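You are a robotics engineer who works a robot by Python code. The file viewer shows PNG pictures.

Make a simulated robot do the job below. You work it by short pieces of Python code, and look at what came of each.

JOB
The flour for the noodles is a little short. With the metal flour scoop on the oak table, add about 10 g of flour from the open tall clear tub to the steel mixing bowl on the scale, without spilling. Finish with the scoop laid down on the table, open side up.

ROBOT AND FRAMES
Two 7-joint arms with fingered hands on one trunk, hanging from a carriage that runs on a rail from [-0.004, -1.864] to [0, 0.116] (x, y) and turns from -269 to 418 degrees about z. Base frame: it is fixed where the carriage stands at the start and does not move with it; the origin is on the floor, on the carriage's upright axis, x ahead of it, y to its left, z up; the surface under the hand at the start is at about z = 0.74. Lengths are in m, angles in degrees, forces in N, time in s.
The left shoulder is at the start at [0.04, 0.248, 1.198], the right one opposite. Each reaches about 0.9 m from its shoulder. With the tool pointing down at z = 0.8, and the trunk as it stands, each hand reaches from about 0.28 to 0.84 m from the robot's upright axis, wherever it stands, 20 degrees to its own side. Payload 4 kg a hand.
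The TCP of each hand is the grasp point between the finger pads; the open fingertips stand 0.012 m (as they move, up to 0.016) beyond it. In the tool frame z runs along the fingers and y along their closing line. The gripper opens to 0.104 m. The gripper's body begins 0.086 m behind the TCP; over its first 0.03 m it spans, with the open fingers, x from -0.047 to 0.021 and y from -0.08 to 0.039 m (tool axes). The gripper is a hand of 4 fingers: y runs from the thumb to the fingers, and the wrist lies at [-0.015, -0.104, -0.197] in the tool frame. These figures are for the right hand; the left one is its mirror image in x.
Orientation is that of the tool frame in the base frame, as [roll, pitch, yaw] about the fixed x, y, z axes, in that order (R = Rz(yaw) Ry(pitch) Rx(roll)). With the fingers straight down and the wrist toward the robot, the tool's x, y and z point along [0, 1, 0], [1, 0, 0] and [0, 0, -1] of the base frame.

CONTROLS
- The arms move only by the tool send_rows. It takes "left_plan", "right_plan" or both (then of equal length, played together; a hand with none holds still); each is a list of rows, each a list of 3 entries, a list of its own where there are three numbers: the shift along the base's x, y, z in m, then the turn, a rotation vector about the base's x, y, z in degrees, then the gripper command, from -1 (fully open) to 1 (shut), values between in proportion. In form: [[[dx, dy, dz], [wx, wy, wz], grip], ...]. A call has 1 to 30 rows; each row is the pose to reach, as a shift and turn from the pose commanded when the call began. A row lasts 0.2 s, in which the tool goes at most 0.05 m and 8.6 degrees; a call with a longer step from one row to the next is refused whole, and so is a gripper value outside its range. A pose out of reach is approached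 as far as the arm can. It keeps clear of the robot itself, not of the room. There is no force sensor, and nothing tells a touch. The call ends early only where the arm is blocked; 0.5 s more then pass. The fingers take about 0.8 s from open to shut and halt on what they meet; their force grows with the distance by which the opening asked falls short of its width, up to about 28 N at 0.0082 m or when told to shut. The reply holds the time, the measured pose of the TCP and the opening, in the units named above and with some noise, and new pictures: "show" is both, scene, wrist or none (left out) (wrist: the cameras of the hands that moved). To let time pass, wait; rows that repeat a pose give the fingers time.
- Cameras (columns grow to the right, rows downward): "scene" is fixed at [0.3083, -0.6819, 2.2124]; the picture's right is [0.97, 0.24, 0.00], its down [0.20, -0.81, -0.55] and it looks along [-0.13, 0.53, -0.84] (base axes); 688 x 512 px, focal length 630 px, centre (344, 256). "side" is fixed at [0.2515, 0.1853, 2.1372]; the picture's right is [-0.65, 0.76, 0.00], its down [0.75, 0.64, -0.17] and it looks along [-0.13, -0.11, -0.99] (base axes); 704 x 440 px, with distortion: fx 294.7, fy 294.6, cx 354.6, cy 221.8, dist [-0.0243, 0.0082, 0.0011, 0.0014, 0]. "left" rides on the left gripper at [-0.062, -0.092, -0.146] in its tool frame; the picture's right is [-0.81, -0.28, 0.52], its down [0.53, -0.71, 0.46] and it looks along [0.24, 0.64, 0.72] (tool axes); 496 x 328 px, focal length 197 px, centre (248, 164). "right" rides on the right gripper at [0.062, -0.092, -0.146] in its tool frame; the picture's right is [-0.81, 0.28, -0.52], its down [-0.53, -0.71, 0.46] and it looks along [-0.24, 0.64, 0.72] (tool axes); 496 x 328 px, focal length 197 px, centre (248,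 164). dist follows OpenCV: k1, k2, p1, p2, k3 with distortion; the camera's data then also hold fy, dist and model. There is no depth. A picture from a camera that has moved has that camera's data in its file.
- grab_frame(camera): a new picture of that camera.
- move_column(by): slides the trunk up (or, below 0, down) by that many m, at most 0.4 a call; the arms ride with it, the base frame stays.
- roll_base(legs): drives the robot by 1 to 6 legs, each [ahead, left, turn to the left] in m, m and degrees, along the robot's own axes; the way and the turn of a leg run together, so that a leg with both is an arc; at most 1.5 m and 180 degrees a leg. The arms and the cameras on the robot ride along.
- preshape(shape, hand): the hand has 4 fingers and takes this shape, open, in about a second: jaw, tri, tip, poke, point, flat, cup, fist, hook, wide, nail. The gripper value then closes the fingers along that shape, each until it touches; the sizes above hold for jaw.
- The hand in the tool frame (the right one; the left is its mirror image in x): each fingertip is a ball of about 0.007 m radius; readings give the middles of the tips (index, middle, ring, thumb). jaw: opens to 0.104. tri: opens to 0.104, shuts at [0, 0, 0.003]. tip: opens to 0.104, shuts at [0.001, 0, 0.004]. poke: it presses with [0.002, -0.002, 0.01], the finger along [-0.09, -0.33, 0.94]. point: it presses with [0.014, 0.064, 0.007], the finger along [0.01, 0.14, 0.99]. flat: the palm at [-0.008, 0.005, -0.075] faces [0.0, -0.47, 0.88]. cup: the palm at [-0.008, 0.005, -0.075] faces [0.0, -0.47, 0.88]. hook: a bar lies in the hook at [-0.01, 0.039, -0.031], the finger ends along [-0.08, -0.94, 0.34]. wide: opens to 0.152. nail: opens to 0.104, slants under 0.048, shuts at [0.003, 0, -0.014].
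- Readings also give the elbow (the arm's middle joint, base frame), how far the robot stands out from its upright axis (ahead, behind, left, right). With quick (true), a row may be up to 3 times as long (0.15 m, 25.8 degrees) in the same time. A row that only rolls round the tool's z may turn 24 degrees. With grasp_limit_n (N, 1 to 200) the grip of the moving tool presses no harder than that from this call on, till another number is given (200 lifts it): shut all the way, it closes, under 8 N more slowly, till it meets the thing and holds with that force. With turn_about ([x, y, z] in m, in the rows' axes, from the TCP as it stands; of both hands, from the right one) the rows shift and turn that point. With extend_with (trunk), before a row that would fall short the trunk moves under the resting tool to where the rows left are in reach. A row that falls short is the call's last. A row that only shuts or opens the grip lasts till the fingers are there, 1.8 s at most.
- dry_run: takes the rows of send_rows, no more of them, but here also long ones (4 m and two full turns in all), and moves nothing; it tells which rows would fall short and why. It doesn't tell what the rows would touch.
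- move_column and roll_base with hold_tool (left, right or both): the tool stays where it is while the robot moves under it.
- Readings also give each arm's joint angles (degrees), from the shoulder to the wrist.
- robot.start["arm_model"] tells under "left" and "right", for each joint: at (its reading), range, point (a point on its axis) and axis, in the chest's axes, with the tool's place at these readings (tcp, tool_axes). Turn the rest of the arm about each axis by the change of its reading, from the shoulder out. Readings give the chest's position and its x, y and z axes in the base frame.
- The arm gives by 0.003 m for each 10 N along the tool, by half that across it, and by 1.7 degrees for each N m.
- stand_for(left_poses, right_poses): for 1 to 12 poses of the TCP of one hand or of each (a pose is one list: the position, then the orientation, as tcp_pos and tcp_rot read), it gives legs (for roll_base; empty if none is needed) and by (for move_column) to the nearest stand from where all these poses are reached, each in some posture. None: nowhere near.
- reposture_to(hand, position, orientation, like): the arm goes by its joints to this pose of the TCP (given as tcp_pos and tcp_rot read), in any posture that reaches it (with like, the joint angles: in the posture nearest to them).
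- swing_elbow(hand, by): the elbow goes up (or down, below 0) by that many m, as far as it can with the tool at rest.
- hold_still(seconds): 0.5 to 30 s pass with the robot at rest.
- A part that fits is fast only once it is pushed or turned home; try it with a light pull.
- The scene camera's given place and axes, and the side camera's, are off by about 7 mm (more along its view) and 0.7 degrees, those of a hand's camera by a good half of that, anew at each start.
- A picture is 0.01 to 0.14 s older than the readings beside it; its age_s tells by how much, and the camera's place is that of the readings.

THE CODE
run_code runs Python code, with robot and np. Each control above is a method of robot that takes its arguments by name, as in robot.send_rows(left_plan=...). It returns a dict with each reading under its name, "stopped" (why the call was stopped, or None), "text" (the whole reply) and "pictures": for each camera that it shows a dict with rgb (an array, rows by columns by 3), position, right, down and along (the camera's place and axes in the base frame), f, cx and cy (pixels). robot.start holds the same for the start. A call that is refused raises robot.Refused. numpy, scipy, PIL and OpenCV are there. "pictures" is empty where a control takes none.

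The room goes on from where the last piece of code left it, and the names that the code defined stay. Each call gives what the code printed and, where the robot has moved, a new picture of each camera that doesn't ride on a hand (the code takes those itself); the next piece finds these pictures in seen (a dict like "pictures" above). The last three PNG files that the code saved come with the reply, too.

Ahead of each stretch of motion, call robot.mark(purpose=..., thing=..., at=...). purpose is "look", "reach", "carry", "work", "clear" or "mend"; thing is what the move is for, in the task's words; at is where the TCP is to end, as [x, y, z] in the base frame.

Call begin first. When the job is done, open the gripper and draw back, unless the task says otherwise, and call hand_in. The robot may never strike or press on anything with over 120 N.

Request:
begin()

```text
The code runs in /workdir/runs/start0.
time: 0.0
left_tcp_pos: [0.4634, 0.4453, 1.219]
left_tcp_rot: [-179.9, 0.0, 90.0]
left_gripper_width: 0.1035
left_shape: jaw
left_fingertips: [[-0.0063, 0.0578, 0.0028], [0.0107, 0.0595, 0.0036], [0.0284, 0.0603, -0.0003], [-0.0005, -0.0589, 0.0015]]
left_joint angles: [13.3, 101.9, 14.3, 109.6, 97.1, -77.3, 22.6]
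left_elbow: [0.0511, 0.5649, 1.2781]
right_tcp_pos: [0.6324, -0.0763, 1.2008]
right_tcp_rot: [-179.9, 0.0, 90.0]
right_gripper_width: 0.1037
right_shape: jaw
right_fingertips: [[0.0054, 0.0576, 0.0032], [-0.0113, 0.0592, 0.0047], [-0.028, 0.0588, 0.0], [0.0, -0.0588, 0.0022]]
right_joint angles: [102.9, 25.5, -76.6, 82.4, -111.7, 89.5, -125.6]
right_elbow: [0.3346, -0.3592, 1.2722]
trunk travel left (down, up): [-0.4, 0.363]
robot x, y, heading: [-0.0008, -0.0023, -0.1]
stands out: [0.708, 0.094, 0.636, 0.437]
chest position: [-0.0003, 0.0004, 1.1972]
chest axes: [[1.0, 0.0, 0.0], [0.0, 1.0, 0.0], [0.0, 0.0, 1.0]]
at 0 s; pictures: scene, side
```

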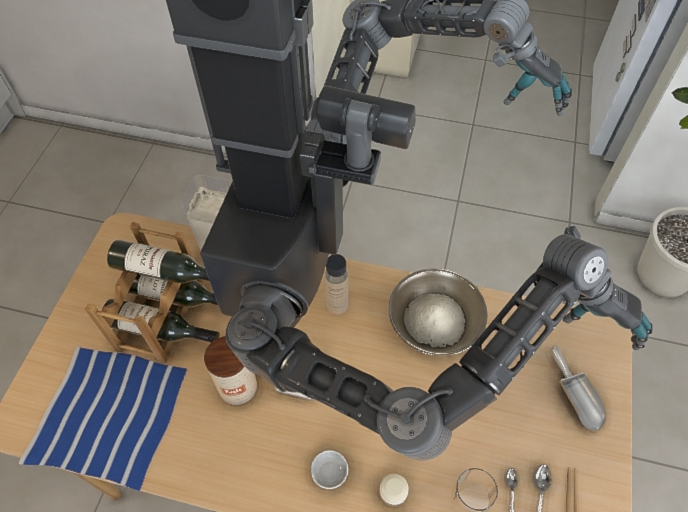

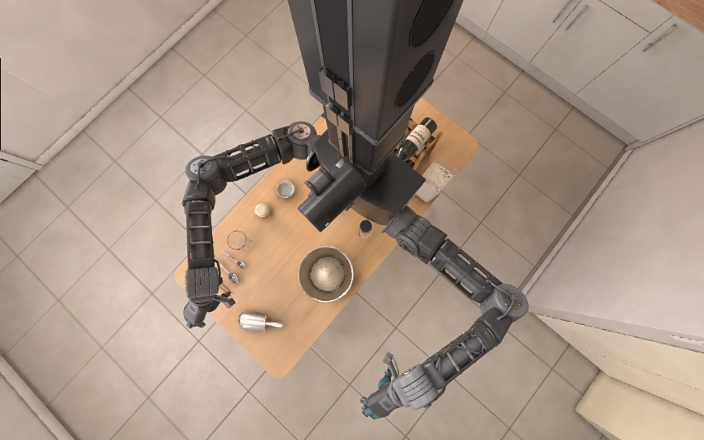

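```python
import numpy as np, cv2
from PIL import Image
print(robot.start.keys())
for k,v in robot.start.items():
    if k not in('pictures','text'): print(k,v)
P={}
for c in ['scene','side','left','right']:
    r=robot.grab_frame(camera=c)
    print(c, r.keys())
    p=r['pictures'][c] if 'pictures' in r else r
    P[c]=p
    print({k:v for k,v in p.items() if k!='rgb'})
def save(name,rgb,s=2,box=None):
    im=Image.fromarray(rgb)
    if box: im=im.crop(box)
    im=im.resize((int(im.width*s),int(im.height*s)),Image.LANCZOS); im.save(name)
save('scene.png',P['scene']['rgb'],2)
save('side.png',P['side']['rgb'],4,(160,80,500,390))
save('hands.png',np.vstack([P['left']['rgb'],P['right']['rgb']]),2)
```

```text
dict_keys(['stopped', 'text', 'time', 'left_tcp_pos', 'left_tcp_rot', 'left_gripper_width', 'left_shape', 'left_fingertips', 'left_joint angles', 'left_elbow', 'right_tcp_pos', 'right_tcp_rot', 'right_gripper_width', 'right_shape', 'right_fingertips', 'right_joint angles', 'right_elbow', 'trunk travel left (down, up)', 'robot x, y, heading', 'stands out', 'chest position', 'chest axes', 'pictures', 'arm_model'])
stopped None
time 0.0
left_tcp_pos [0.4634, 0.4453, 1.219]
left_tcp_rot [-179.9, 0.0, 90.0]
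left_gripper_width 0.1035
left_shape jaw
left_fingertips [[-0.0063, 0.0578, 0.0028], [0.0107, 0.0595, 0.0036], [0.0284, 0.0603, -0.0003], [-0.0005, -0.0589, 0.0015]]
left_joint angles [13.3, 101.9, 14.3, 109.6, 97.1, -77.3, 22.6]
left_elbow [0.0511, 0.5649, 1.2781]
right_tcp_pos [0.6324, -0.0763, 1.2008]
right_tcp_rot [-179.9, 0.0, 90.0]
right_gripper_width 0.1037
right_shape jaw
right_fingertips [[0.0054, 0.0576, 0.0032], [-0.0113, 0.0592, 0.0047], [-0.028, 0.0588, 0.0], [0.0, -0.0588, 0.0022]]
right_joint angles [102.9, 25.5, -76.6, 82.4, -111.7, 89.5, -125.6]
right_elbow [0.3346, -0.3592, 1.2722]
trunk travel left (down, up) [-0.4, 0.363]
robot x, y, heading [-0.0008, -0.0023, -0.1]
stands out [0.708, 0.094, 0.636, 0.437]
chest position [-0.0003, 0.0004, 1.1972]
chest axes [[1.0, 0.0, 0.0], [0.0, 1.0, 0.0], [0.0, 0.0, 1.0]]
arm_model {'left': {'at': [13.32, 101.85, 14.34, 109.56, 97.14, -77.26, 22.64], 'range': [[-66.0, 170.0], [-23.0, 147.0], [-147.0, 147.0], [2.0, 144.0], [-164.0, 164.0], [-115.0, 115.0], [-172.0, 172.0]], 'point': [[0.04, 0.1765, 0.0], [0.04, 0.2483, 0.0], [0.0354, 0.3435, 0.0195], [0.0519, 0.5643, 0.079], [0.1555, 0.5499, 0.1306], [0.3591, 0.4601, 0.218], [0.3922, 0.4601, 0.1741]], 'axis': [[0.0, -1.0, 0.0], [0.9731, 0.0, 0.2304], [0.0473, -0.9787, -0.1999], [0.4594, 0.199, -0.8657], [-0.8516, 0.3756, -0.3656], [-0.3075, -0.9229, -0.2317], [-0.6018, 0.0001, 0.7986]], 'slides': [False, False, False, False, False, False, False], 'tcp': [0.4635, 0.4451, 0.0208], 'tool_axes': [[0.0002, 1.0, 0.0001], [1.0, -0.0002, 0.0], [0.0, 0.0001, -1.0]]}, 'right': {'at': [102.92, 25.49, -76.63, 82.37, -111.72, 89.47, -125.59], 'range': [[-66.0, 170.0], [-23.0, 147.0], [-147.0, 147.0], [2.0, 144.0], [-164.0, 164.0], [-115.0, 115.0], [-172.0, 172.0]], 'point': [[0.04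, -0.1765, 0.0], [0.04, -0.2483, 0.0], [0.1256, -0.2902, 0.0197], [0.3364, -0.3609, 0.0753], [0.4147, -0.2861, 0.1188], [0.527, -0.0917, 0.2008], [0.5601, -0.0917, 0.1569]], 'axis': [[0.0, -1.0, 0.0], [0.2237, 0.0, -0.9747], [0.8798, -0.4304, 0.2019], [-0.3146, -0.2088, 0.926], [0.4701, 0.8132, 0.3431], [-0.6496, 0.5819, -0.4892], [0.6018, 0.0004, -0.7986]], 'slides': [False, False, False, False, False, False, False], 'tcp': [0.6315, -0.0767, 0.0035], 'tool_axes': [[-0.0004, 1.0, 0.0002], [1.0, 0.0004, 0.0], [0.0, 0.0002, -1.0]]}}
scene dict_keys(['stopped', 'text', 'taken', 'pictures'])
{'position': array([ 0.3083, -0.6819,  2.2124]), 'right': array([0.9706, 0.2407, 0.    ]), 'down': array([ 0.2016, -0.8132, -0.5459]), 'along': array([-0.1314,  0.5299, -0.8378]), 'f': 629.5, 'cx': 344.0, 'cy': 256.0, 'age_s': 0.031}
side dict_keys(['stopped', 'text', 'taken', 'pictures'])
{'position': array([0.2515, 0.1853, 2.1372]), 'right': array([-0.6506,  0.7594,  0.    ]), 'down': array([ 0.7481,  0.6409, -0.1718]), 'along': array([-0.1304, -0.1118, -0.9851]), 'f': 294.7, 'cx': 354.6, 'cy': 221.8, 'fy': 294.6, 'dist': array([-0.0243,  0.0082,  0.0011,  0.0014,  0.    ]), 'model': 'radial', 'age_s': 0.038}
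left dict_keys(['stopped', 'text', 'taken', 'pictures'])
{'position': array([0.373 , 0.3821, 1.3656]), 'right': array([-0.2755, -0.8103, -0.5172]), 'down': array([-0.7135,  0.5329, -0.455 ]), 'along': array([ 0.6443,  0.2437, -0.7249]), 'f': 196.6, 'cx': 248.0, 'cy': 164.0, 'age_s': 0.047}
right dict_keys(['stopped', 'text', 'taken', 'pictures'])
{'position': array([ 0.5399, -0.014 ,  1.3482]), 'right': array([ 0.2763, -0.8104,  0.5166]), 'down': array([-0.7124, -0.5335, -0.456 ]), 'along': array([ 0.6452, -0.242 , -0.7246]), 'f': 196.6, 'cx': 248.0, 'cy': 164.0, 'age_s': 0.047}
at 0 s; pictures: scene.png, side.png, hands.png
```

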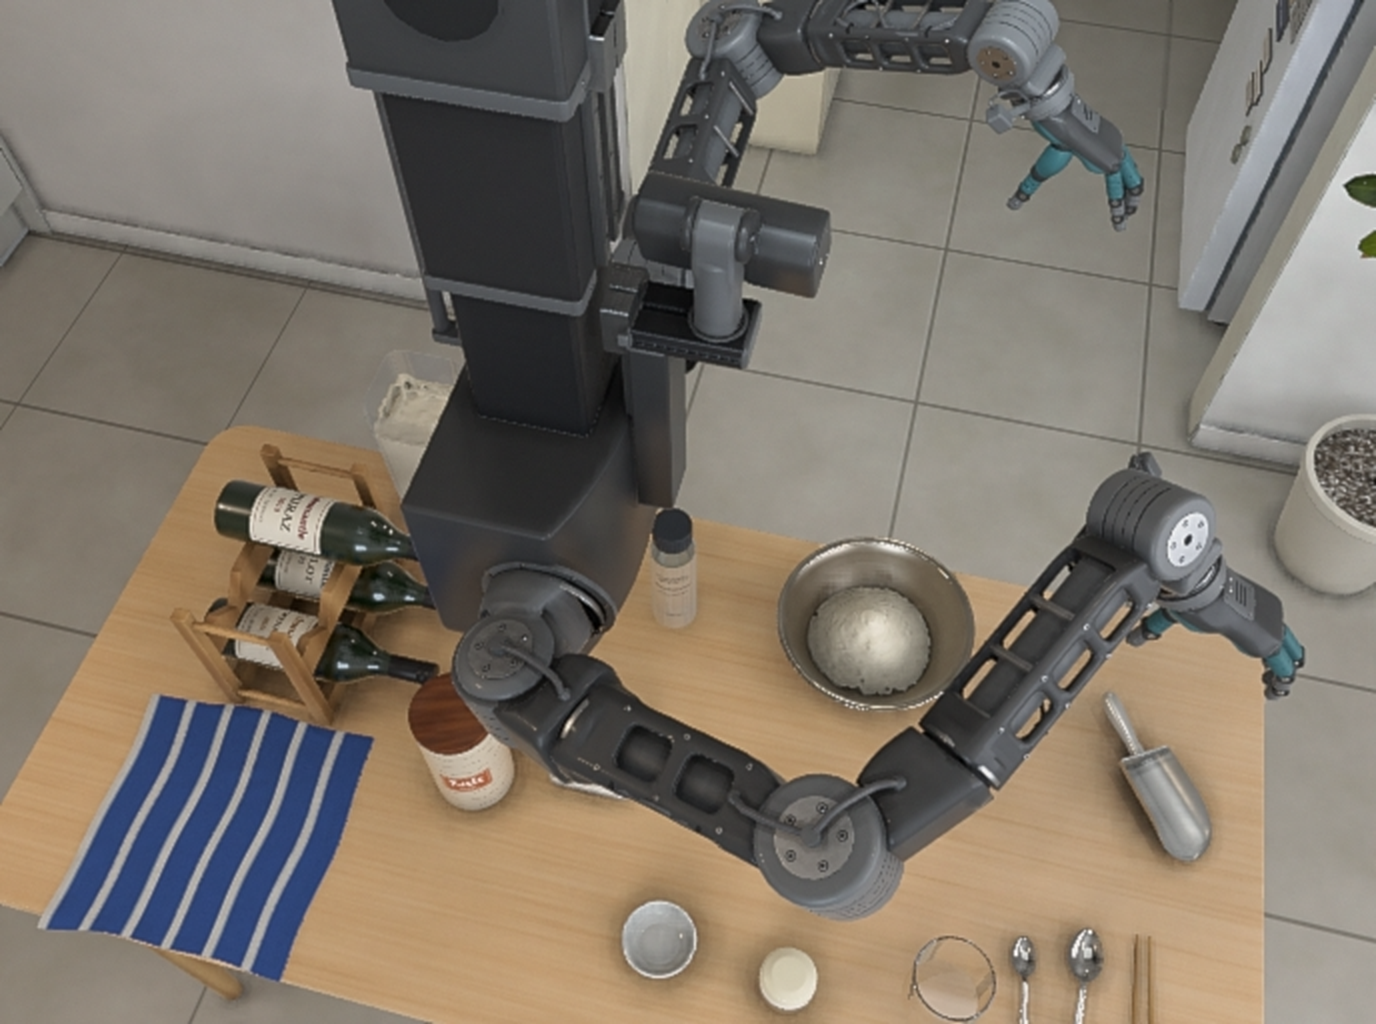

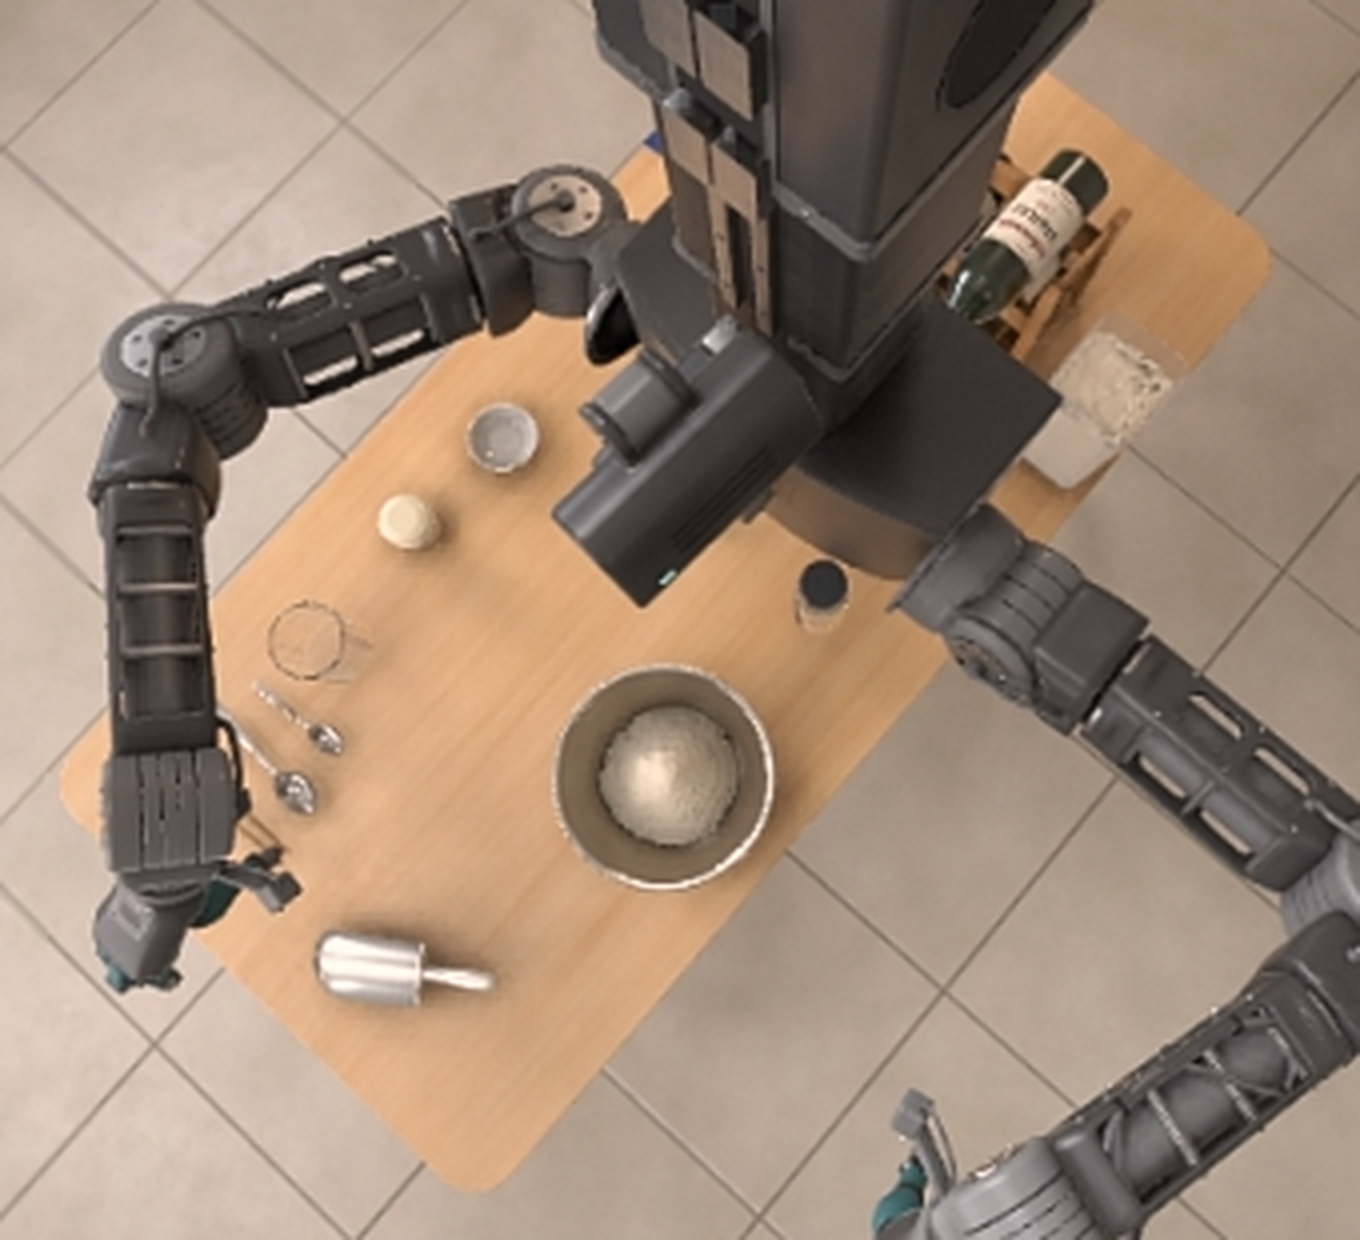

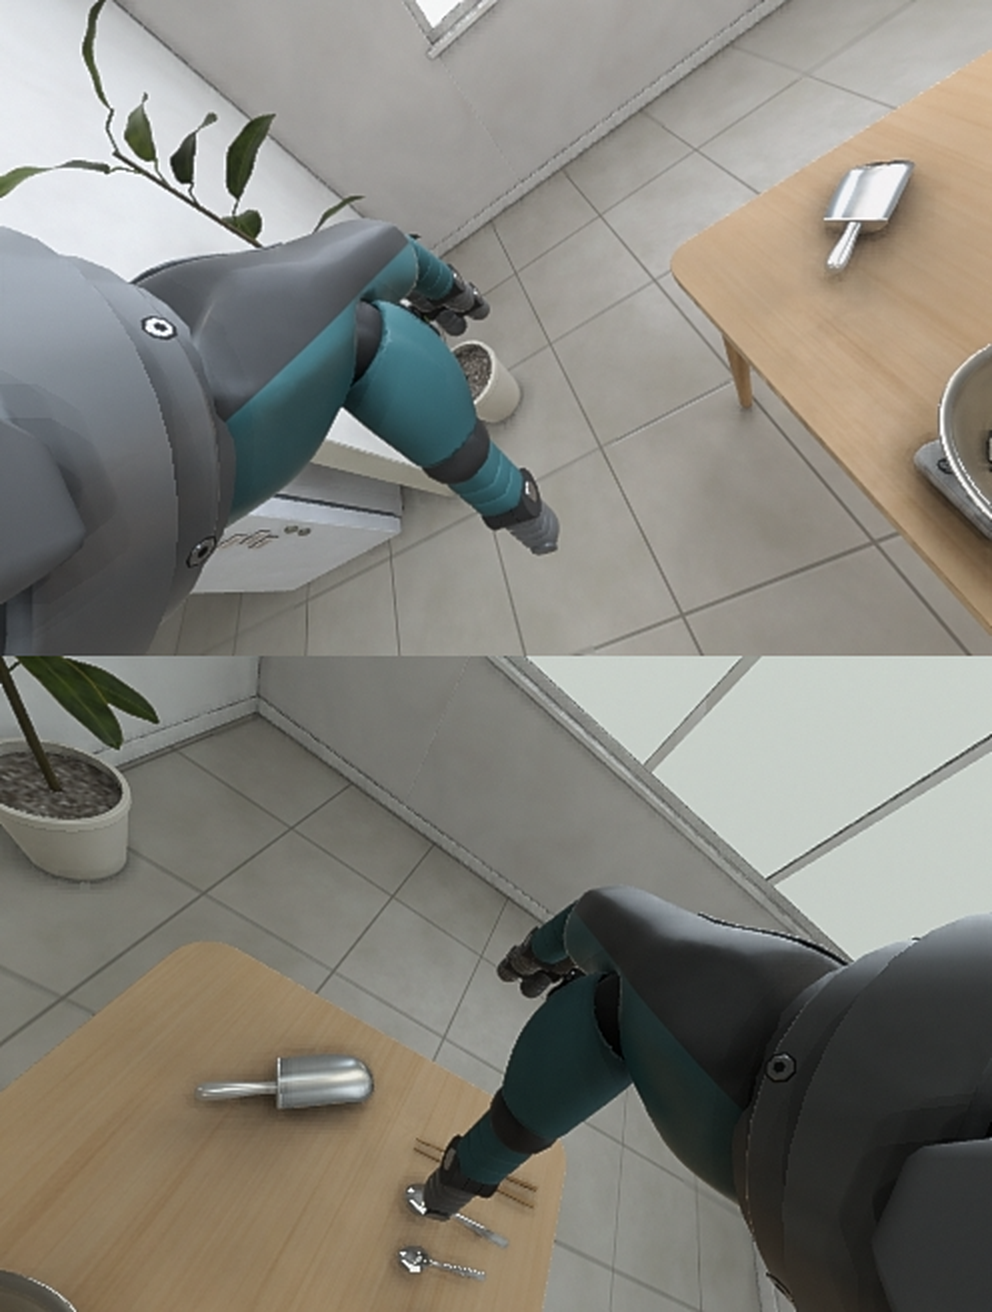

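```python
from scipy.spatial.transform import Rotation as Rot
def ray(p,u,v):
    if 'dist' in p and p.get('dist') is not None:
        K=np.array([[p['f'],0,p['cx']],[0,p.get('fy',p['f']),p['cy']],[0,0,1]])
        x,y=cv2.undistortPoints(np.array([[[u,v]]],float),K,np.array(p['dist']))[0,0]
    else:
        x=(u-p['cx'])/p['f']; y=(v-p['cy'])/p['f']
    d=np.array(p['along'])+x*np.array(p['right'])+y*np.array(p['down'])
    return np.array(p['position']),d/np.linalg.norm(d)
def onz(p,u,v,z):
    o,d=ray(p,u,v); return o+d*(z-o[2])/d[2]
def proj(p,X):
    X=np.atleast_2d(np.array(X,float))-p['position']
    z=X@p['along']; x=X@p['right']/z; y=X@p['down']/z
    if p.get('dist') is not None:
        k1,k2,p1,p2,k3=p['dist']; r2=x*x+y*y; g=1+k1*r2+k2*r2**2+k3*r2**3
        x,y=x*g+2*p1*x*y+p2*(r2+2*x*x), y*g+p1*(r2+2*y*y)+2*p2*x*y
    return np.stack([p['cx']+p['f']*x,p['cy']+p.get('fy',p['f'])*y],1)
def tri(obs):
    A=np.zeros((3,3));b=np.zeros(3);rs=[]
    for p,u,v in obs:
        o,d=ray(p,u,v);M=np.eye(3)-np.outer(d,d);A+=M;b+=M@o;rs.append((o,M))
    X=np.linalg.solve(A,b)
    return X.round(4),[round(float(np.linalg.norm(M@(X-o))),4) for o,M in rs]
def avg(c,n=6):
    ps=[robot.grab_frame(camera=c)['pictures'][c] for i in range(n)]
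    p=dict(ps[-1]); p['rgb']=np.mean([q['rgb'].astype(float) for q in ps],0).round().astype(np.uint8); return p
def crop(p,box,s,grid=10):
    im=Image.fromarray(p['rgb']).crop(box); im=im.resize((int(im.width*s),int(im.height*s)),Image.BICUBIC)
    a=np.array(im)
    if grid:
        for u in range((box[0]//grid+1)*grid,box[2],grid):
            x=int((u-box[0])*s); cv2.line(a,(x,0),(x,8),(255,0,0),1); cv2.putText(a,str(u),(x-12,20),0,0.35,(255,0,0),1)
        for v in range((box[1]//grid+1)*grid,box[3],grid):
            y=int((v-box[1])*s); cv2.line(a,(0,y),(8,y),(255,0,0),1); cv2.putText(a,str(v),(10,y+4),0,0.35,(255,0,0),1)
    return a
def tile(ims,name,cols=2):
    H=max(i.shape[0] for i in ims);W=max(i.shape[1] for i in ims)
    rows=(len(ims)+cols-1)//cols
    o=np.zeros((H*rows,W*cols,3),np.uint8)
    for k,i in enumerate(ims): o[(k//cols)*H:(k//cols)*H+i.shape[0],(k%cols)*W:(k%cols)*W+i.shape[1]]=i
    Image.fromarray(o).save(name)
P0={c:avg(c) for c in ['scene','side','left','right']}
tile([crop(P0['scene'],(530,335,630,435),7),crop(P0['side'],(225,290,295,360),10),crop(P0['left'],(395,65,475,145),8.75),crop(P0['right'],(90,165,190,265),7)],'scoop.png')
tile([crop(P0['scene'],(170,165,270,265),7),crop(P0['side'],(400,145,470,215),10),crop(P0['scene'],(380,255,500,375),5.8),crop(P0['left'],(396,160,496,300),5)],'tub.png')
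```

```text
at 0 s; pictures: scoop.png, tub.png
```

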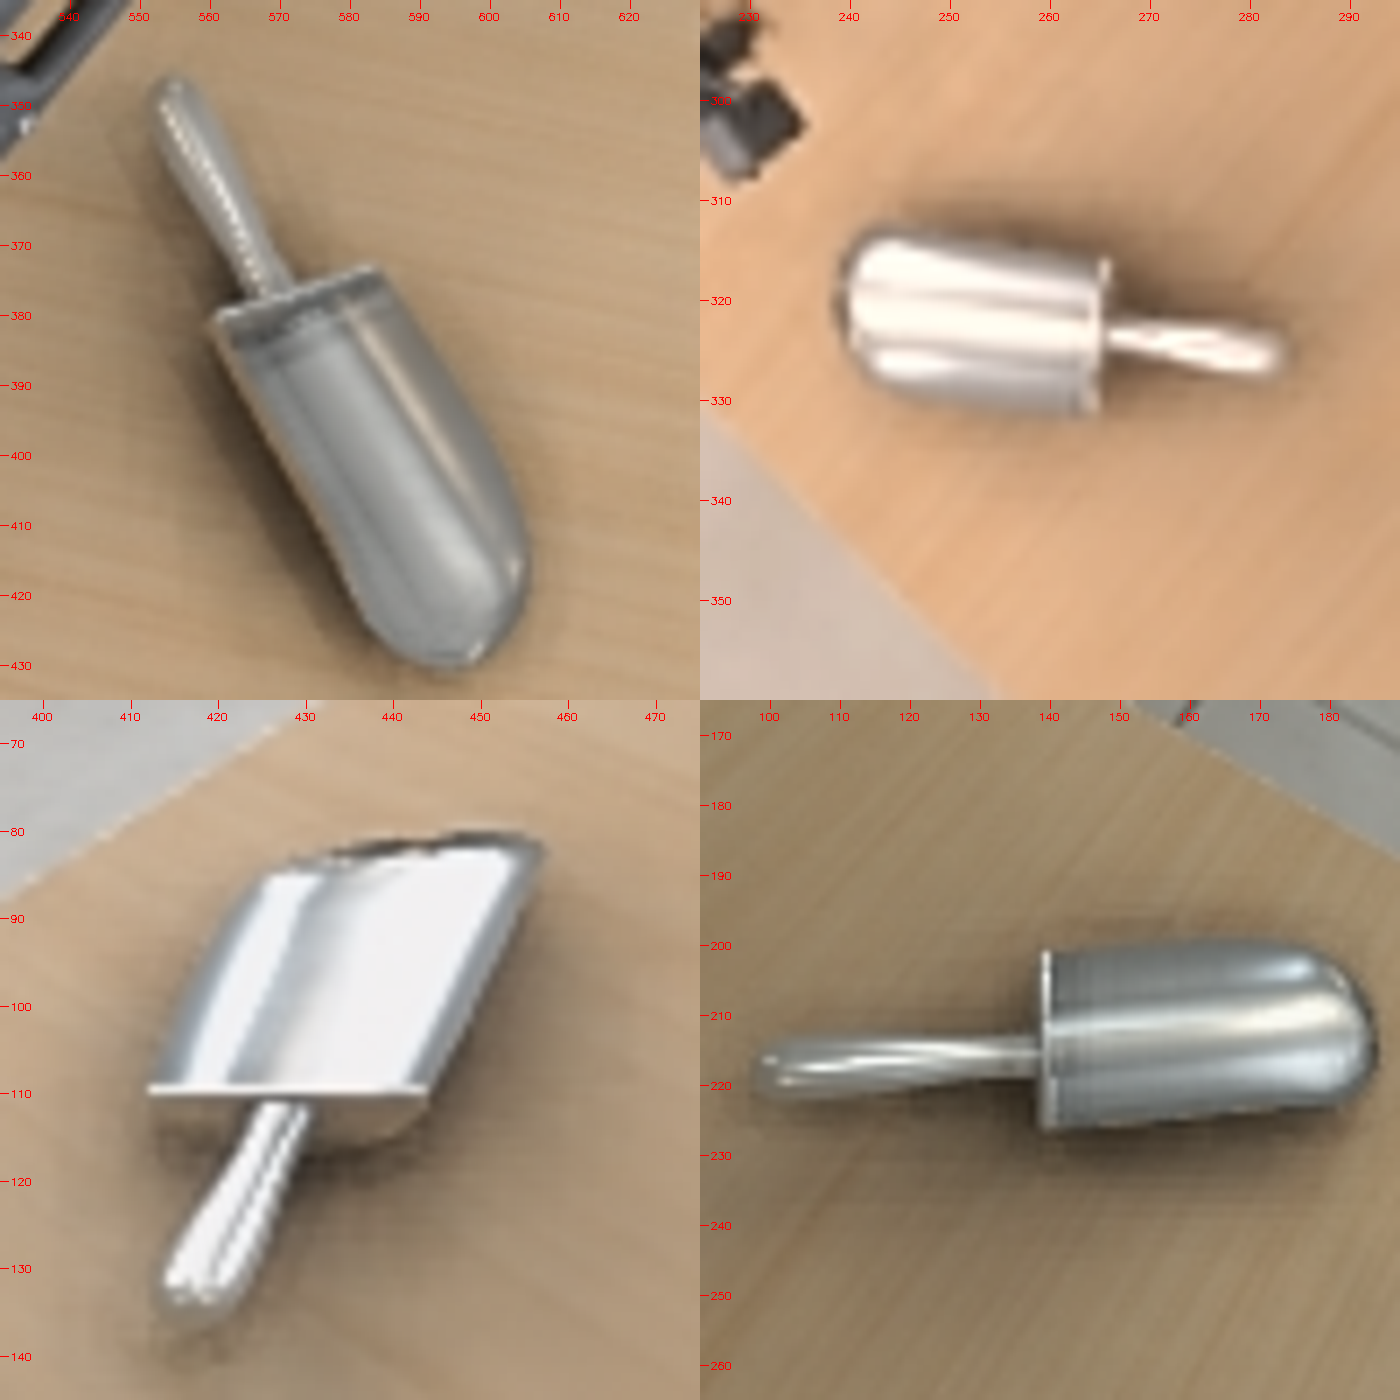

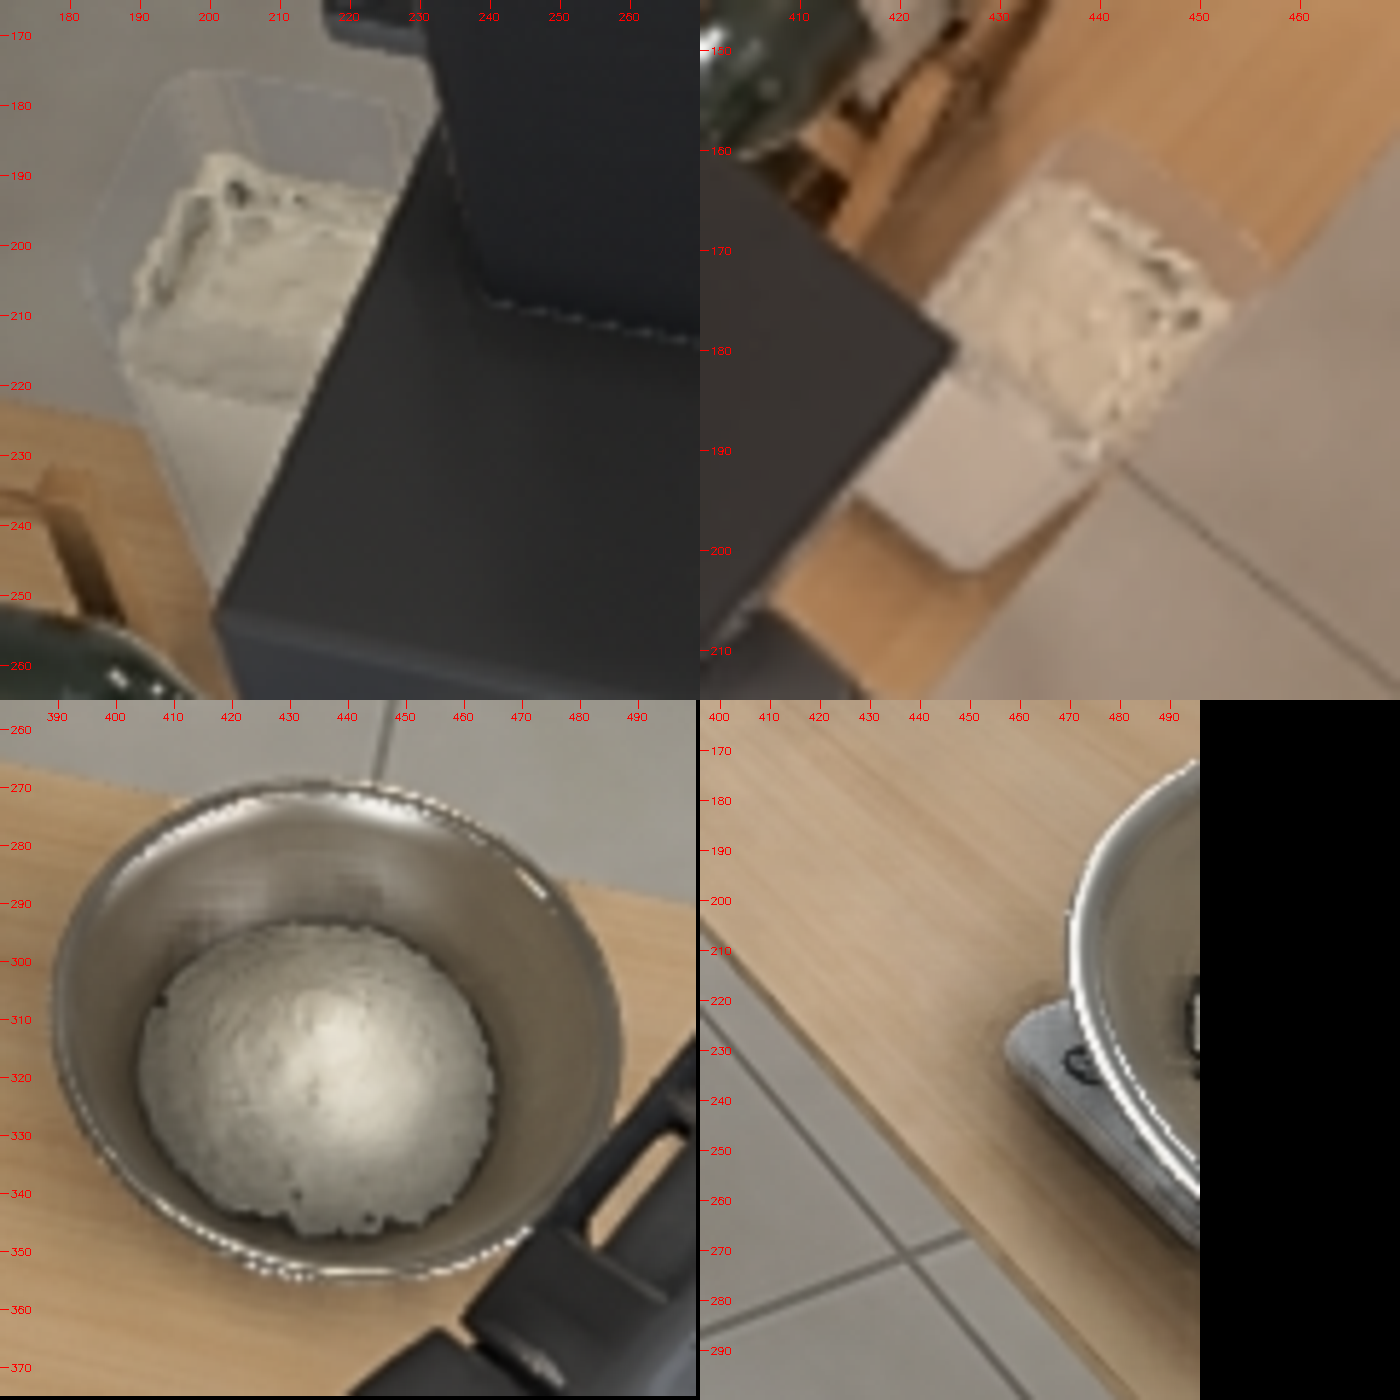

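```python
S,D,L,R=[P0[c] for c in ['scene','side','left','right']]
print('handle end',tri([(S,554.5,346.5),(D,283.7,325.6),(L,416.5,136),(R,98,218.3)]), tri([(L,416.5,136),(R,98,218.3)]))
print('back corner A (+x)',tri([(S,583.5,373.2),(D,264.5,331.3),(L,412,109.5),(R,139.5,201)]),tri([(L,412,109.5),(R,139.5,201)]))
print('back corner B',tri([(S,560.5,380.2),(D,265.6,315.8),(L,444,109.6),(R,139.5,226.3)]),tri([(L,444,109.6),(R,139.5,226.3)]))
print('tip',tri([(S,597,430.5),(D,238.6,319.5),(L,448,80),(R,187,213)]),tri([(L,448,80),(R,187,213)]))
print('flour hole',tri([(S,203.8,192.5),(D,448.8,176.7)]))
print('tub rim corner -x+y',tri([(S,195,175.5),(D,457,173)]))
print('tub rim corner -x-y',tri([(S,181.5,203),(D,438.5,157.5)]))
print('tub rim corner +x+y', tri([(S,228,180),(D,443.5,190)]))
print('tub base',onz(D,427,202,0.74),onz(D,415,194,0.74))
print('flour top', tri([(S,438,316),(D,324,272.5)]))
# bowl rim fit
pts={'S':[(389,305),(436,269),(487.5,315),(440,355),(400,280.5),(410,343),(470,281)],'D':[(298.3,274),(326,245.7),(353.8,274),(326,302.3)],'L':[(469,208),(495,171),(495,260),(475,236)]}
from scipy.optimize import least_squares
def res(q):
    o=[]
    for k,l in pts.items():
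        p={'S':S,'D':D,'L':L}[k]
        for u,v in l:
            X=onz(p,u,v,q[2]); o.append(np.hypot(X[0]-q[0],X[1]-q[1])-q[3])
    return o
f=least_squares(res,[0.3,0,0.86,0.12]);print('bowl',f.x,np.round(f.fun,3))
for n,(u,v) in {'c1':(280,379),'c2':(175,276),'c3':(478,143),'e':(360,291)}.items(): print(n,onz(D,u,v,0.74))
print('scale corner',onz(L,458,229,0.76), onz(L,473,233,0.76))
print('bottle cap',tri([(S,336.5,263),(D,365.7,226)]))
print('wine end',tri([(S,113,252),(D,430,122)]))
print('jar',onz(S,222,357,0.88),onz(S,238,392,0.74))
```

```text
handle end (array([0.6489, 0.0949, 0.7643]), [0.0103, 0.0143, 0.0018, 0.0029]) (array([0.6519, 0.0939, 0.7618]), [0.0001, 0.0001])
back corner A (+x) (array([0.7263, 0.0436, 0.7622]), [0.0069, 0.0166, 0.0046, 0.0054]) (array([0.7319, 0.0421, 0.7617]), [0.0, 0.0])
back corner B (array([0.6692, 0.0049, 0.7742]), [0.0073, 0.015, 0.0043, 0.0036]) (array([0.6733, 0.0042, 0.774 ]), [0.0006, 0.0006])
tip (array([ 0.7656, -0.0869,  0.7473]), [0.0084, 0.0122, 0.0038, 0.0041]) (array([ 0.7661, -0.0889,  0.7494]), [0.0028, 0.0028])
flour hole (array([-0.3003,  0.2261,  0.9444]), [0.0114, 0.0114])
tub rim corner -x+y (array([-0.3176,  0.2405,  0.9882]), [0.0082, 0.0082])
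tub rim corner -x-y (array([-0.3139,  0.1428,  0.9991]), [0.0098, 0.0098])
tub rim corner +x+y (array([-0.2263,  0.2424,  0.992 ]), [0.0051, 0.0051])
tub base [-0.23749845  0.23082276  0.74      ] [-0.2308928   0.16129536  0.74      ]
flour top (array([0.3484, 0.0814, 0.82  ]), [0.0111, 0.0111])
bowl [0.34937298 0.09216174 0.83500652 0.12116997] [-0.006 -0.004  0.007  0.003 -0.004 -0.006  0.003 -0.01   0.012  0.01
 -0.011  0.001  0.007 -0.002  0.001]
c1 [0.81894179 0.23509359 0.74      ]
c2 [ 0.81363582 -0.44794559  0.74      ]
c3 [-0.64923522  0.23745051  0.74      ]
e [0.29718745 0.25708325 0.74      ]
scale corner [0.42140635 0.19307955 0.76      ] [0.4052335  0.17840605 0.76      ]
bottle cap (array([0.0872, 0.0963, 0.9455]), [0.0097, 0.0097])
wine end (array([-0.4573,  0.0096,  0.9267]), [0.0106, 0.0106])
jar [-0.10516323 -0.17396023  0.88      ] [-0.07882284 -0.19864554  0.74      ]
at 0 s; pictures: none, as the robot has not moved
```

```python
AM=robot.start['arm_model']
def rv(a,deg): return Rot.from_rotvec(np.array(a)/np.linalg.norm(a)*np.radians(deg)).as_matrix()
def fk(h,q):
    m=AM[h]; Rm=np.eye(3); t=np.zeros(3); pts=[]
    for i in range(7):
        p=np.array(m['point'][i]); pts.append(Rm@p+t)
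        Ri=rv(m['axis'][i],q[i]-m['at'][i]); t=t+Rm@(p-Ri@p); Rm=Rm@Ri
    return Rm@np.array(m['tcp'])+t, Rm@np.array(m['tool_axes']).T, np.array(pts)
def chest(y,hd,z=1.197): return np.array([0,y,z]),rv([0,0,1],hd)
def ik(h,pos,Rt,ch,q0,w=0.0003,qp=None):
    c,Rc=ch; pl=Rc.T@(np.array(pos)-c); Rl=Rc.T@Rt; rg=np.array(AM[h]['range']); q0=np.clip(np.array(q0,float),rg[:,0]+1,rg[:,1]-1)
    qp=q0 if qp is None else qp
    def f(q):
        p,Rq,_=fk(h,q)
        return np.r_[(p-pl)*10,Rot.from_matrix(Rq@Rl.T).as_rotvec()*2,(q-qp)*w]
    s=least_squares(f,q0,bounds=(rg[:,0],rg[:,1]),max_nfev=60)
    p,Rq,pts=fk(h,s.x)
    marg=np.min(np.minimum(s.x-rg[:,0],rg[:,1]-s.x))
    return s.x,np.linalg.norm(s.fun[:6]),marg,(pts@Rc.T+c)
def scoopR(az,pitch,roll=0):
    # left tool frame for a scoop that points to azimuth az, tip down by pitch
    Rs=rv([0,0,1],az)@rv([0,1,0],pitch)@rv([1,0,0],roll)
    return Rs@np.diag([-1,1,-1])
def eul(Rm): return Rot.from_matrix(Rm).as_euler('xyz',degrees=True)
def Rof(e): return Rot.from_euler('xyz',e,degrees=True).as_matrix()
np.set_printoptions(suppress=True,precision=4,linewidth=160)
qL=AM['left']['at'];qR=AM['right']['at']
print(eul(scoopR(-58,0)))
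for hd in [0,-15,15]:
  for z in [1.197,1.12]:
    q,e,m,pts=ik('left',[0.68,0.055,0.76],scoopR(-58,0),chest(0,hd,z),qL); print(hd,z,q.round(),round(e,3),round(m),pts[3])
qg=ik('left',[0.68,0.055,0.76],scoopR(-58,0),chest(0,0),qL)[0]
def tcp_for_tip(tip,az,pitch,Ltip=0.16,dn=0.02):
    Rt=scoopR(az,pitch); return np.array(tip)-Rt@np.array([-Ltip,0,dn]),Rt
for y,hd in [(-0.2,75),(-0.2,90),(-0.3,75),(-0.3,90),(-0.4,90)]:
    print('stand',y,hd)
    for name,tip,az,pitches in [('tub az0',[-0.26,0.19,0.94],0,[0,30,55]),('tub az45',[-0.26,0.19,0.94],45,[0,30,55]),('tub az90',[-0.26,0.19,0.94],90,[0,30,55]),('bowl az0',[0.35,0.09,0.87],0,[0,30,60]),('bowl az-30',[0.35,0.09,0.87],-30,[0,30,60])]:
        q=qg
        for pt in pitches:
            pos,Rt=tcp_for_tip(tip,az,pt)
            q,e,m,pts=ik('left',pos,Rt,chest(y,hd),q); print('  ',name,pt,q.round(),round(e,3),round(m),pts[3].round(2))
```

```text
[180.   0. 122.]
0 1.197 [ 51.  -0. -56.  50.   4. -76.  78.] 0.001 23 [0.303  0.221  1.0064]
0 1.12 [ 55.   3. -56.  61.   8. -86.  75.] 0.001 26 [0.3153 0.2416 0.9456]
-15 1.197 [ 40.  21. -47.  73.   5. -86.  82.] 0.001 29 [0.3365 0.2641 0.9724]
-15 1.12 [ 45.  24. -47.  82.   9. -95.  80.] 0.001 20 [0.3535 0.2772 0.9172]
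15 1.197 [ 65. -23. -88.  20.  32. -57.  80.] 0.152 0 [0.2652 0.1677 1.0752]
15 1.12 [ 67. -23. -69.  25.  19. -68.  72.] 0.004 0 [0.2741 0.172  1.0187]
stand -0.2 75
   tub az0 0 [ -13.   13.   61.  142.   43. -107.  -12.] 0.001 2 [-0.34 -0.13  0.89]
   tub az0 30 [ -24.   56.   47.  144.   44. -115.   17.] 0.494 0 [-0.51 -0.07  1.04]
   tub az0 55 [ -25.  118.   26.  144.   66. -115.   63.] 0.534 0 [-0.48  0.07  1.34]
   tub az45 0 [ -41.   33.   62.  144.   52. -115.   51.] 1.013 0 [-0.46 -0.2   0.99]
   tub az45 30 [ -66.   70.   75.  144.   68. -115.   75.] 1.012 0 [-0.55 -0.08  1.16]
   tub az45 55 [ -66.   87.   72.  144.   69. -115.   75.] 1.507 0 [-0.54 -0.    1.19]
   tub az90 0 [ 133.   61. -147.  144.  105. -104.  172.] 0.96 0 [-0.46  0.11  1.3 ]
   tub az90 30 [ 148.   65. -147.  144.  123. -115.  162.] 0.095 0 [-0.48  0.08  1.31]
   tub az90 55 [ 142.   49. -147.  127.  134. -115.  140.] 0.44 0 [-0.41  0.12  1.36]
   bowl az0 0 [  69.   -1.  -96.  113.   38. -115.  121.] 0.001 0 [-0.12  0.18  1.08]
   bowl az0 30 [  99.  -23. -103.   85.   80. -115.  109.] 0.054 0 [-0.01  0.14  1.24]
   bowl az0 60 [ 106.  -23. -100.   79.   84. -115.   86.] 1.102 0 [-0.01  0.13  1.27]
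   bowl az-30 0 [ 46.   8. -72. 111.  15. -97.  64.] 0.0 18 [-0.18  0.14  0.98]
   bowl az-30 30 [  80.  -12.  -91.   94.   39. -115.   70.] 0.0 0 [-0.06  0.17  1.14]
   bowl az-30 60 [  95.  -23.  -98.   85.   49. -115.   59.] 0.664 0 [-0.01  0.14  1.22]
stand -0.2 90
   tub az0 0 [  -6.   25.   33.  136.   40. -101.   -2.] 0.001 8 [-0.4  -0.16  0.91]
   tub az0 30 [  10.   51.    4.  144.   26. -115.   13.] 0.116 0 [-0.5  -0.09  1.  ]
   tub az0 55 [ 125.   58. -122.  144.   51. -115.   57.] 0.095 0 [-0.51  0.01  1.3 ]
   tub az45 0 [ -17.   61.   20.  144.   47. -115.   76.] 0.712 0 [-0.54 -0.18  1.05]
   tub az45 30 [ -38.  119.   41.  144.   83. -113.  105.] 0.135 0 [-0.52 -0.03  1.32]
   tub az45 55 [ -40.  147.   42.  129.   99. -115.   97.] 0.054 0 [-0.41  0.04  1.4 ]
   tub az90 0 [ 146.   14. -147.  144.  119.  -72.  172.] 0.464 0 [-0.31  0.04  1.45]
   tub az90 30 [ 150.   30. -147.  134.  129.  -95.  143.] 0.0 0 [-0.4   0.01  1.43]
   tub az90 55 [ 138.   24. -147.  110.  136. -115.  119.] 0.0 0 [-0.36  0.06  1.41]
   bowl az0 0 [  54.  -12.  -91.  105.   19. -115.   99.] 0.001 0 [-0.15  0.09  1.02]
   bowl az0 30 [  87.  -23.  -94.   92.   59. -115.   98.] 0.508 0 [-0.09  0.13  1.18]
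   bowl az0 60 [  96.  -23.  -91.   90.   64. -115.   79.] 1.602 0 [-0.09  0.13  1.23]
   bowl az-30 0 [ 49.  -5. -78. 101.  17. -91.  58.] 0.0 18 [-0.19  0.08  0.99]
   bowl az-30 30 [  74.  -23.  -90.   88.   30. -109.   59.] 0.099 0 [-0.09  0.12  1.12]
   bowl az-30 60 [  61.  -23.  -90.   96.   -4. -114.   28.] 1.108 0 [-0.09  0.09  1.06]
stand -0.3 75
   tub az0 0 [  -5.   25.   47.  128.   37. -102.   -6.] 0.001 13 [-0.38 -0.16  0.91]
   tub az0 30 [  -2.   43.   26.  140.   17. -112.    2.] 0.0 3 [-0.45 -0.12  0.97]
   tub az0 55 [  16.   19.    1.  141.  -38. -115.  -35.] 0.001 0 [-0.3  -0.06  0.91]
   tub az45 0 [ -30.   45.   41.  144.   34. -115.   65.] 0.427 0 [-0.49 -0.22  1.  ]
   tub az45 30 [ -66.   80.   71.  144.   57. -115.   81.] 0.507 0 [-0.55 -0.13  1.18]
   tub az45 55 [ -33.  138.   25.  122.   94. -115.   91.] 0.0 0 [-0.39  0.01  1.39]
   tub az90 0 [ 117.   74. -127.  144.   87. -115.  172.] 0.304 0 [-0.5  -0.01  1.23]
   tub az90 30 [ 143.   59. -146.  128.  116. -115.  149.] 0.0 0 [-0.45 -0.    1.33]
   tub az90 55 [ 137.   45. -147.  108.  125. -115.  124.] 0.545 0 [-0.39  0.04  1.36]
   bowl az0 0 [  41.    2.  -69.  106.    3. -115.   81.] 0.0 0 [-0.15  0.01  0.96]
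   bowl az0 30 [  93.  -17. -101.   77.   66. -115.   94.] 0.001 0 [-0.03  0.06  1.21]
   bowl az0 60 [ 101.  -23. -103.   68.   69. -115.   71.] 0.902 0 [-0.01  0.04  1.24]
   bowl az-30 0 [ 49.  10. -65. 100.  20. -87.  54.] 0.0 28 [-0.19  0.06  1.  ]
   bowl az-30 30 [  65.   -8.  -76.   85.   15. -111.   46.] 0.0 4 [-0.08  0.07  1.07]
   bowl az-30 60 [  84.  -23.  -94.   71.   26. -115.   41.] 0.355 0 [-0.01  0.04  1.16]
stand -0.3 90
   tub az0 0 [  6.  40.  15. 119.  42. -91.   8.] 0.001 24 [-0.46 -0.2   0.96]
   tub az0 30 [  25.   45.  -10.  128.   19. -109.    9.] 0.0 6 [-0.48 -0.13  1.  ]
   tub az0 55 [  29.   18.  -20.  128.  -32. -115.  -26.] 0.001 0 [-0.34 -0.08  0.94]
   tub az45 0 [  -4.   46.    7.  144.   20. -115.   64.] 0.042 0 [-0.48 -0.25  0.97]
   tub az45 30 [ 121.   59. -120.  129.   72. -115.   95.] 0.001 0 [-0.51 -0.09  1.28]
   tub az45 55 [ 131.   27. -137.  108.   91. -115.   84.] 0.0 0 [-0.38 -0.02  1.37]
   tub az90 0 [ 101.   55. -109.  139.   83. -115.  172.] 0.042 0 [-0.5  -0.05  1.23]
   tub az90 30 [ 124.   40. -126.  115.  115. -115.  143.] 0.0 0 [-0.44 -0.03  1.33]
   tub az90 55 [ 131.   18. -147.   91.  131. -115.  108.] 0.218 0 [-0.33 -0.01  1.39]
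   bowl az0 0 [  44.  -11.  -75.   95.    5. -107.   77.] 0.0 8 [-0.16 -0.04  0.98]
   bowl az0 30 [  80.  -23.  -90.   78.   43. -115.   80.] 0.341 0 [-0.09  0.02  1.15]
   bowl az0 60 [  88.  -23.  -90.   80.   44. -115.   63.] 1.441 0 [-0.09  0.03  1.19]
   bowl az-30 0 [ 52.  -6. -71.  86.  22. -81.  47.] 0.0 17 [-0.19 -0.    1.01]
   bowl az-30 30 [ 78. -23. -89.  72.  32. -97.  50.] 0.007 0 [-0.09  0.02  1.14]
   bowl az-30 60 [  75.  -23.  -90.   83.   12. -105.   33.] 0.909 0 [-0.09  0.02  1.12]
stand -0.4 90
   tub az0 0 [ 32.  60. -21.  99.  54. -72.  20.] 0.001 43 [-0.52 -0.24  1.07]
   tub az0 30 [ 50.  52. -37. 108.  28. -96.  18.] 0.0 19 [-0.49 -0.18  1.08]
   tub az0 55 [  63.   41.  -55.  107.    7. -111.   10.] 0.0 4 [-0.44 -0.12  1.09]
   tub az45 0 [  17.   47.  -10.  126.   20. -111.   65.] 0.0 4 [-0.48 -0.27  0.99]
   tub az45 30 [ 105.   52. -105.  108.   62. -115.   83.] 0.001 0 [-0.48 -0.14  1.25]
   tub az45 55 [ 119.   22. -132.   84.   81. -115.   70.] 0.0 0 [-0.35 -0.08  1.33]
   tub az90 0 [  97.   49. -104.  121.   77. -115.  160.] 0.001 0 [-0.47 -0.13  1.22]
   tub az90 30 [ 120.   29. -128.   92.  111. -115.  128.] 0.0 0 [-0.39 -0.1   1.33]
   tub az90 55 [ 123.   12. -147.   69.  124. -115.   95.] 0.441 0 [-0.3  -0.08  1.35]
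   bowl az0 0 [ 50. -12. -68.  80.   8. -96.  69.] 0.0 11 [-0.15 -0.11  1.01]
   bowl az0 30 [  82.  -23.  -90.   64.   40. -104.   70.] 0.354 0 [-0.09 -0.08  1.16]
   bowl az0 60 [  85.  -23.  -90.   70.   32. -107.   52.] 1.4 0 [-0.09 -0.07  1.17]
   bowl az-30 0 [ 57. -12. -63.  64.  25. -70.  35.] 0.0 11 [-0.16 -0.09  1.04]
   bowl az-30 30 [ 82. -23. -90.  56.  36. -82.  43.] 0.095 0 [-0.09 -0.08  1.16]
   bowl az-30 60 [ 79. -23. -90.  70.  14. -92.  30.] 0.854 0 [-0.09 -0.08  1.14]
at 0 s; pictures: none, as the robot has not moved
```

```python
import time
def swivel_solutions(h,pos,Rt,ch,n=36,sign=None):
    # analytic-ish sweep by elbow swivel
    m=AM[h]; c,Rc=ch; pl=Rc.T@(np.array(pos)-c); Rl=Rc.T@Rt
    R0=np.array(m['tool_axes']).T; W0=np.array(m['point'][5]); wt=R0.T@(W0-np.array(m['tcp']))
    W=pl+Rl@wt; Sh=np.array(m['point'][1]); ax=[np.array(a)/np.linalg.norm(a) for a in m['axis']]; at=np.array(m['at']); rg=np.array(m['range'])
    E0=np.array(m['point'][3]); d=np.linalg.norm(W-Sh)
    qs=np.arange(2,144.1,0.5)
    if (h,'dt') not in _c: _c[(h,'dt')]=np.array([np.linalg.norm(E0+rv(ax[3],q-at[3])@(W0-E0)-Sh) for q in qs])
    dt=_c[(h,'dt')]; k=np.argmax(dt)
    if d>dt[k] or d<dt[-1]: return []
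    q4=np.interp(-d,-dt[k:],qs[k:]); R4=rv(ax[3],q4-at[3]); w1=E0+R4@(W0-E0)-Sh
    u=(W-Sh)/d; Ra=Rot.align_vectors([u],[w1/np.linalg.norm(w1)])[0].as_matrix()
    out=[]
    def dec(Rm,a,b,c_,ata,rga):
        # Rm = rv(a,t1)rv(b,t2)rv(c,t3)
        v=Rm@c_; A=a@c_-(a@b)*(b@c_); B=a@np.cross(b,c_); C=a@v-(a@b)*(b@c_); r=np.hypot(A,B)
        if abs(C)>r: return []
        o=[]
        for s in(1,-1):
            t2=np.arctan2(B,A)+s*np.arccos(C/r); R2=rv(b,np.degrees(t2)); v0=R2@c_
            p0=v0-a*(a@v0); p1=v-a*(a@v); t1=np.arctan2(a@np.cross(p0,p1),p0@p1)
            R3=(rv(a,np.degrees(t1))@R2).T@Rm; t3=Rot.from_matrix(R3).as_rotvec()@c_
            q=(np.degrees([t1,t2,t3])+ata+180)%360-180
            if np.all(q>=rga[:,0]) and np.all(q<=rga[:,1]): o.append(q)
        return o
    for ps in np.linspace(0,360,n,endpoint=False):
        Rs=rv(u,ps)@Ra
        for a in dec(Rs,ax[0],ax[1],ax[2],at[:3],rg[:3]):
            for b in dec((Rs@R4).T@Rl@R0.T,ax[4],ax[5],ax[6],at[4:],rg[4:]):
                if sign and np.sign(b[1])!=sign: continue
                q=np.r_[a,q4,b]; out.append((q,np.min(np.minimum(q-rg[:,0],rg[:,1]-q)),Rc@(Sh+Rs@(E0-Sh))+c))
    return out
_c={}
def best(h,pos,Rt,ch,zmin=1.08,sign=-1):
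    s=[x for x in swivel_solutions(h,pos,Rt,ch,sign=sign) if x[2][2]>zmin]
    return max(s,key=lambda x:x[1]) if s else (None,-1,None)
t0=time.time()
b=best('left',[0.68,0.055,0.76],scoopR(-58,0),chest(0,0),0.9); print(b, fk('left',b[0])[0],time.time()-t0)
rows=[]
for y in [-0.2,-0.3,-0.4,-0.5]:
  for hd in [60,80,100]:
    for z in [1.197,1.3,1.4]:
        ch=chest(y,hd,z)
        mt=[best('left',*tcp_for_tip([-0.26,0.19,zz],0,pt),ch)[1] for pt,zz in [(-10,1.06),(55,0.93)]]
        mb={az:min(best('left',*tcp_for_tip([0.35,0.09,0.87],az,pt),ch,1.03)[1] for pt in (0,50)) for az in (0,-30,-60)}
        print(y,hd,z,np.round(mt),{k:round(v) for k,v in mb.items()})
print(time.time()-t0)
```

```text
(array([ 65.7581,   4.2609, -89.0682,  49.8112,  32.9003, -71.2448,  91.965 ]), np.float64(27.260885683298), array([0.3374, 0.2418, 1.0637])) [ 0.68    0.0551 -0.437 ] 0.08726263046264648
-0.2 60 1.197 [ 7. -1.] {0: -1, -30: 2, -60: 14}
-0.2 60 1.3 [ 7. -1.] {0: -1, -30: 2, -60: 14}
-0.2 60 1.4 [14. -1.] {0: -1, -30: 2, -60: 18}
-0.2 80 1.197 [ 8. -1.] {0: -1, -30: -1, -60: 0}
-0.2 80 1.3 [ 8. -1.] {0: -1, -30: -1, -60: 2}
-0.2 80 1.4 [15.  4.] {0: -1, -30: -1, -60: 2}
-0.2 100 1.197 [19.  5.] {0: -1, -30: -1, -60: -1}
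-0.2 100 1.3 [19.  9.] {0: -1, -30: -1, -60: -1}
-0.2 100 1.4 [25. 17.] {0: -1, -30: -1, -60: -1}
-0.3 60 1.197 [17. -1.] {0: -1, -30: 9, -60: 24}
-0.3 60 1.3 [18. -1.] {0: -1, -30: 9, -60: 23}
-0.3 60 1.4 [23.  7.] {0: -1, -30: 9, -60: 25}
-0.3 80 1.197 [23.  7.] {0: -1, -30: -1, -60: 5}
-0.3 80 1.3 [23. 11.] {0: -1, -30: -1, -60: 5}
-0.3 80 1.4 [28. 19.] {0: -1, -30: -1, -60: 3}
-0.3 100 1.197 [36. 21.] {0: -1, -30: -1, -60: -1}
-0.3 100 1.3 [37. 18.] {0: -1, -30: -1, -60: -1}
-0.3 100 1.4 [42. 30.] {0: -1, -30: -1, -60: -1}
-0.4 60 1.197 [32. 11.] {0: 3, -30: 16, -60: 31}
-0.4 60 1.3 [32. 14.] {0: 2, -30: 15, -60: 32}
-0.4 60 1.4 [38. 22.] {0: -1, -30: 15, -60: 28}
-0.4 80 1.197 [41. 16.] {0: -1, -30: -1, -60: 6}
-0.4 80 1.3 [41. 19.] {0: -1, -30: -1, -60: -1}
-0.4 80 1.4 [46. 33.] {0: -1, -30: -1, -60: -1}
-0.4 100 1.197 [58. 27.] {0: -1, -30: -1, -60: -1}
-0.4 100 1.3 [59. 26.] {0: -1, -30: -1, -60: -1}
-0.4 100 1.4 [64. 31.] {0: -1, -30: -1, -60: -1}
-0.5 60 1.197 [40. 27.] {0: -1, -30: 20, -60: 34}
-0.5 60 1.3 [40. 32.] {0: -1, -30: 19, -60: -1}
-0.5 60 1.4 [47. 38.] {0: -1, -30: 8, -60: -1}
-0.5 80 1.197 [54. 25.] {0: -1, -30: -1, -60: -1}
-0.5 80 1.3 [64. 27.] {0: -1, -30: -1, -60: -1}
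-0.5 80 1.4 [70. 37.] {0: -1, -30: -1, -60: -1}
-0.5 100 1.197 [52. 34.] {0: -1, -30: -1, -60: -1}
-0.5 100 1.3 [52. 36.] {0: -1, -30: -1, -60: -1}
-0.5 100 1.4 [43. 36.] {0: -1, -30: -1, -60: -1}
13.760527610778809
at 0 s; pictures: none, as the robot has not moved
```

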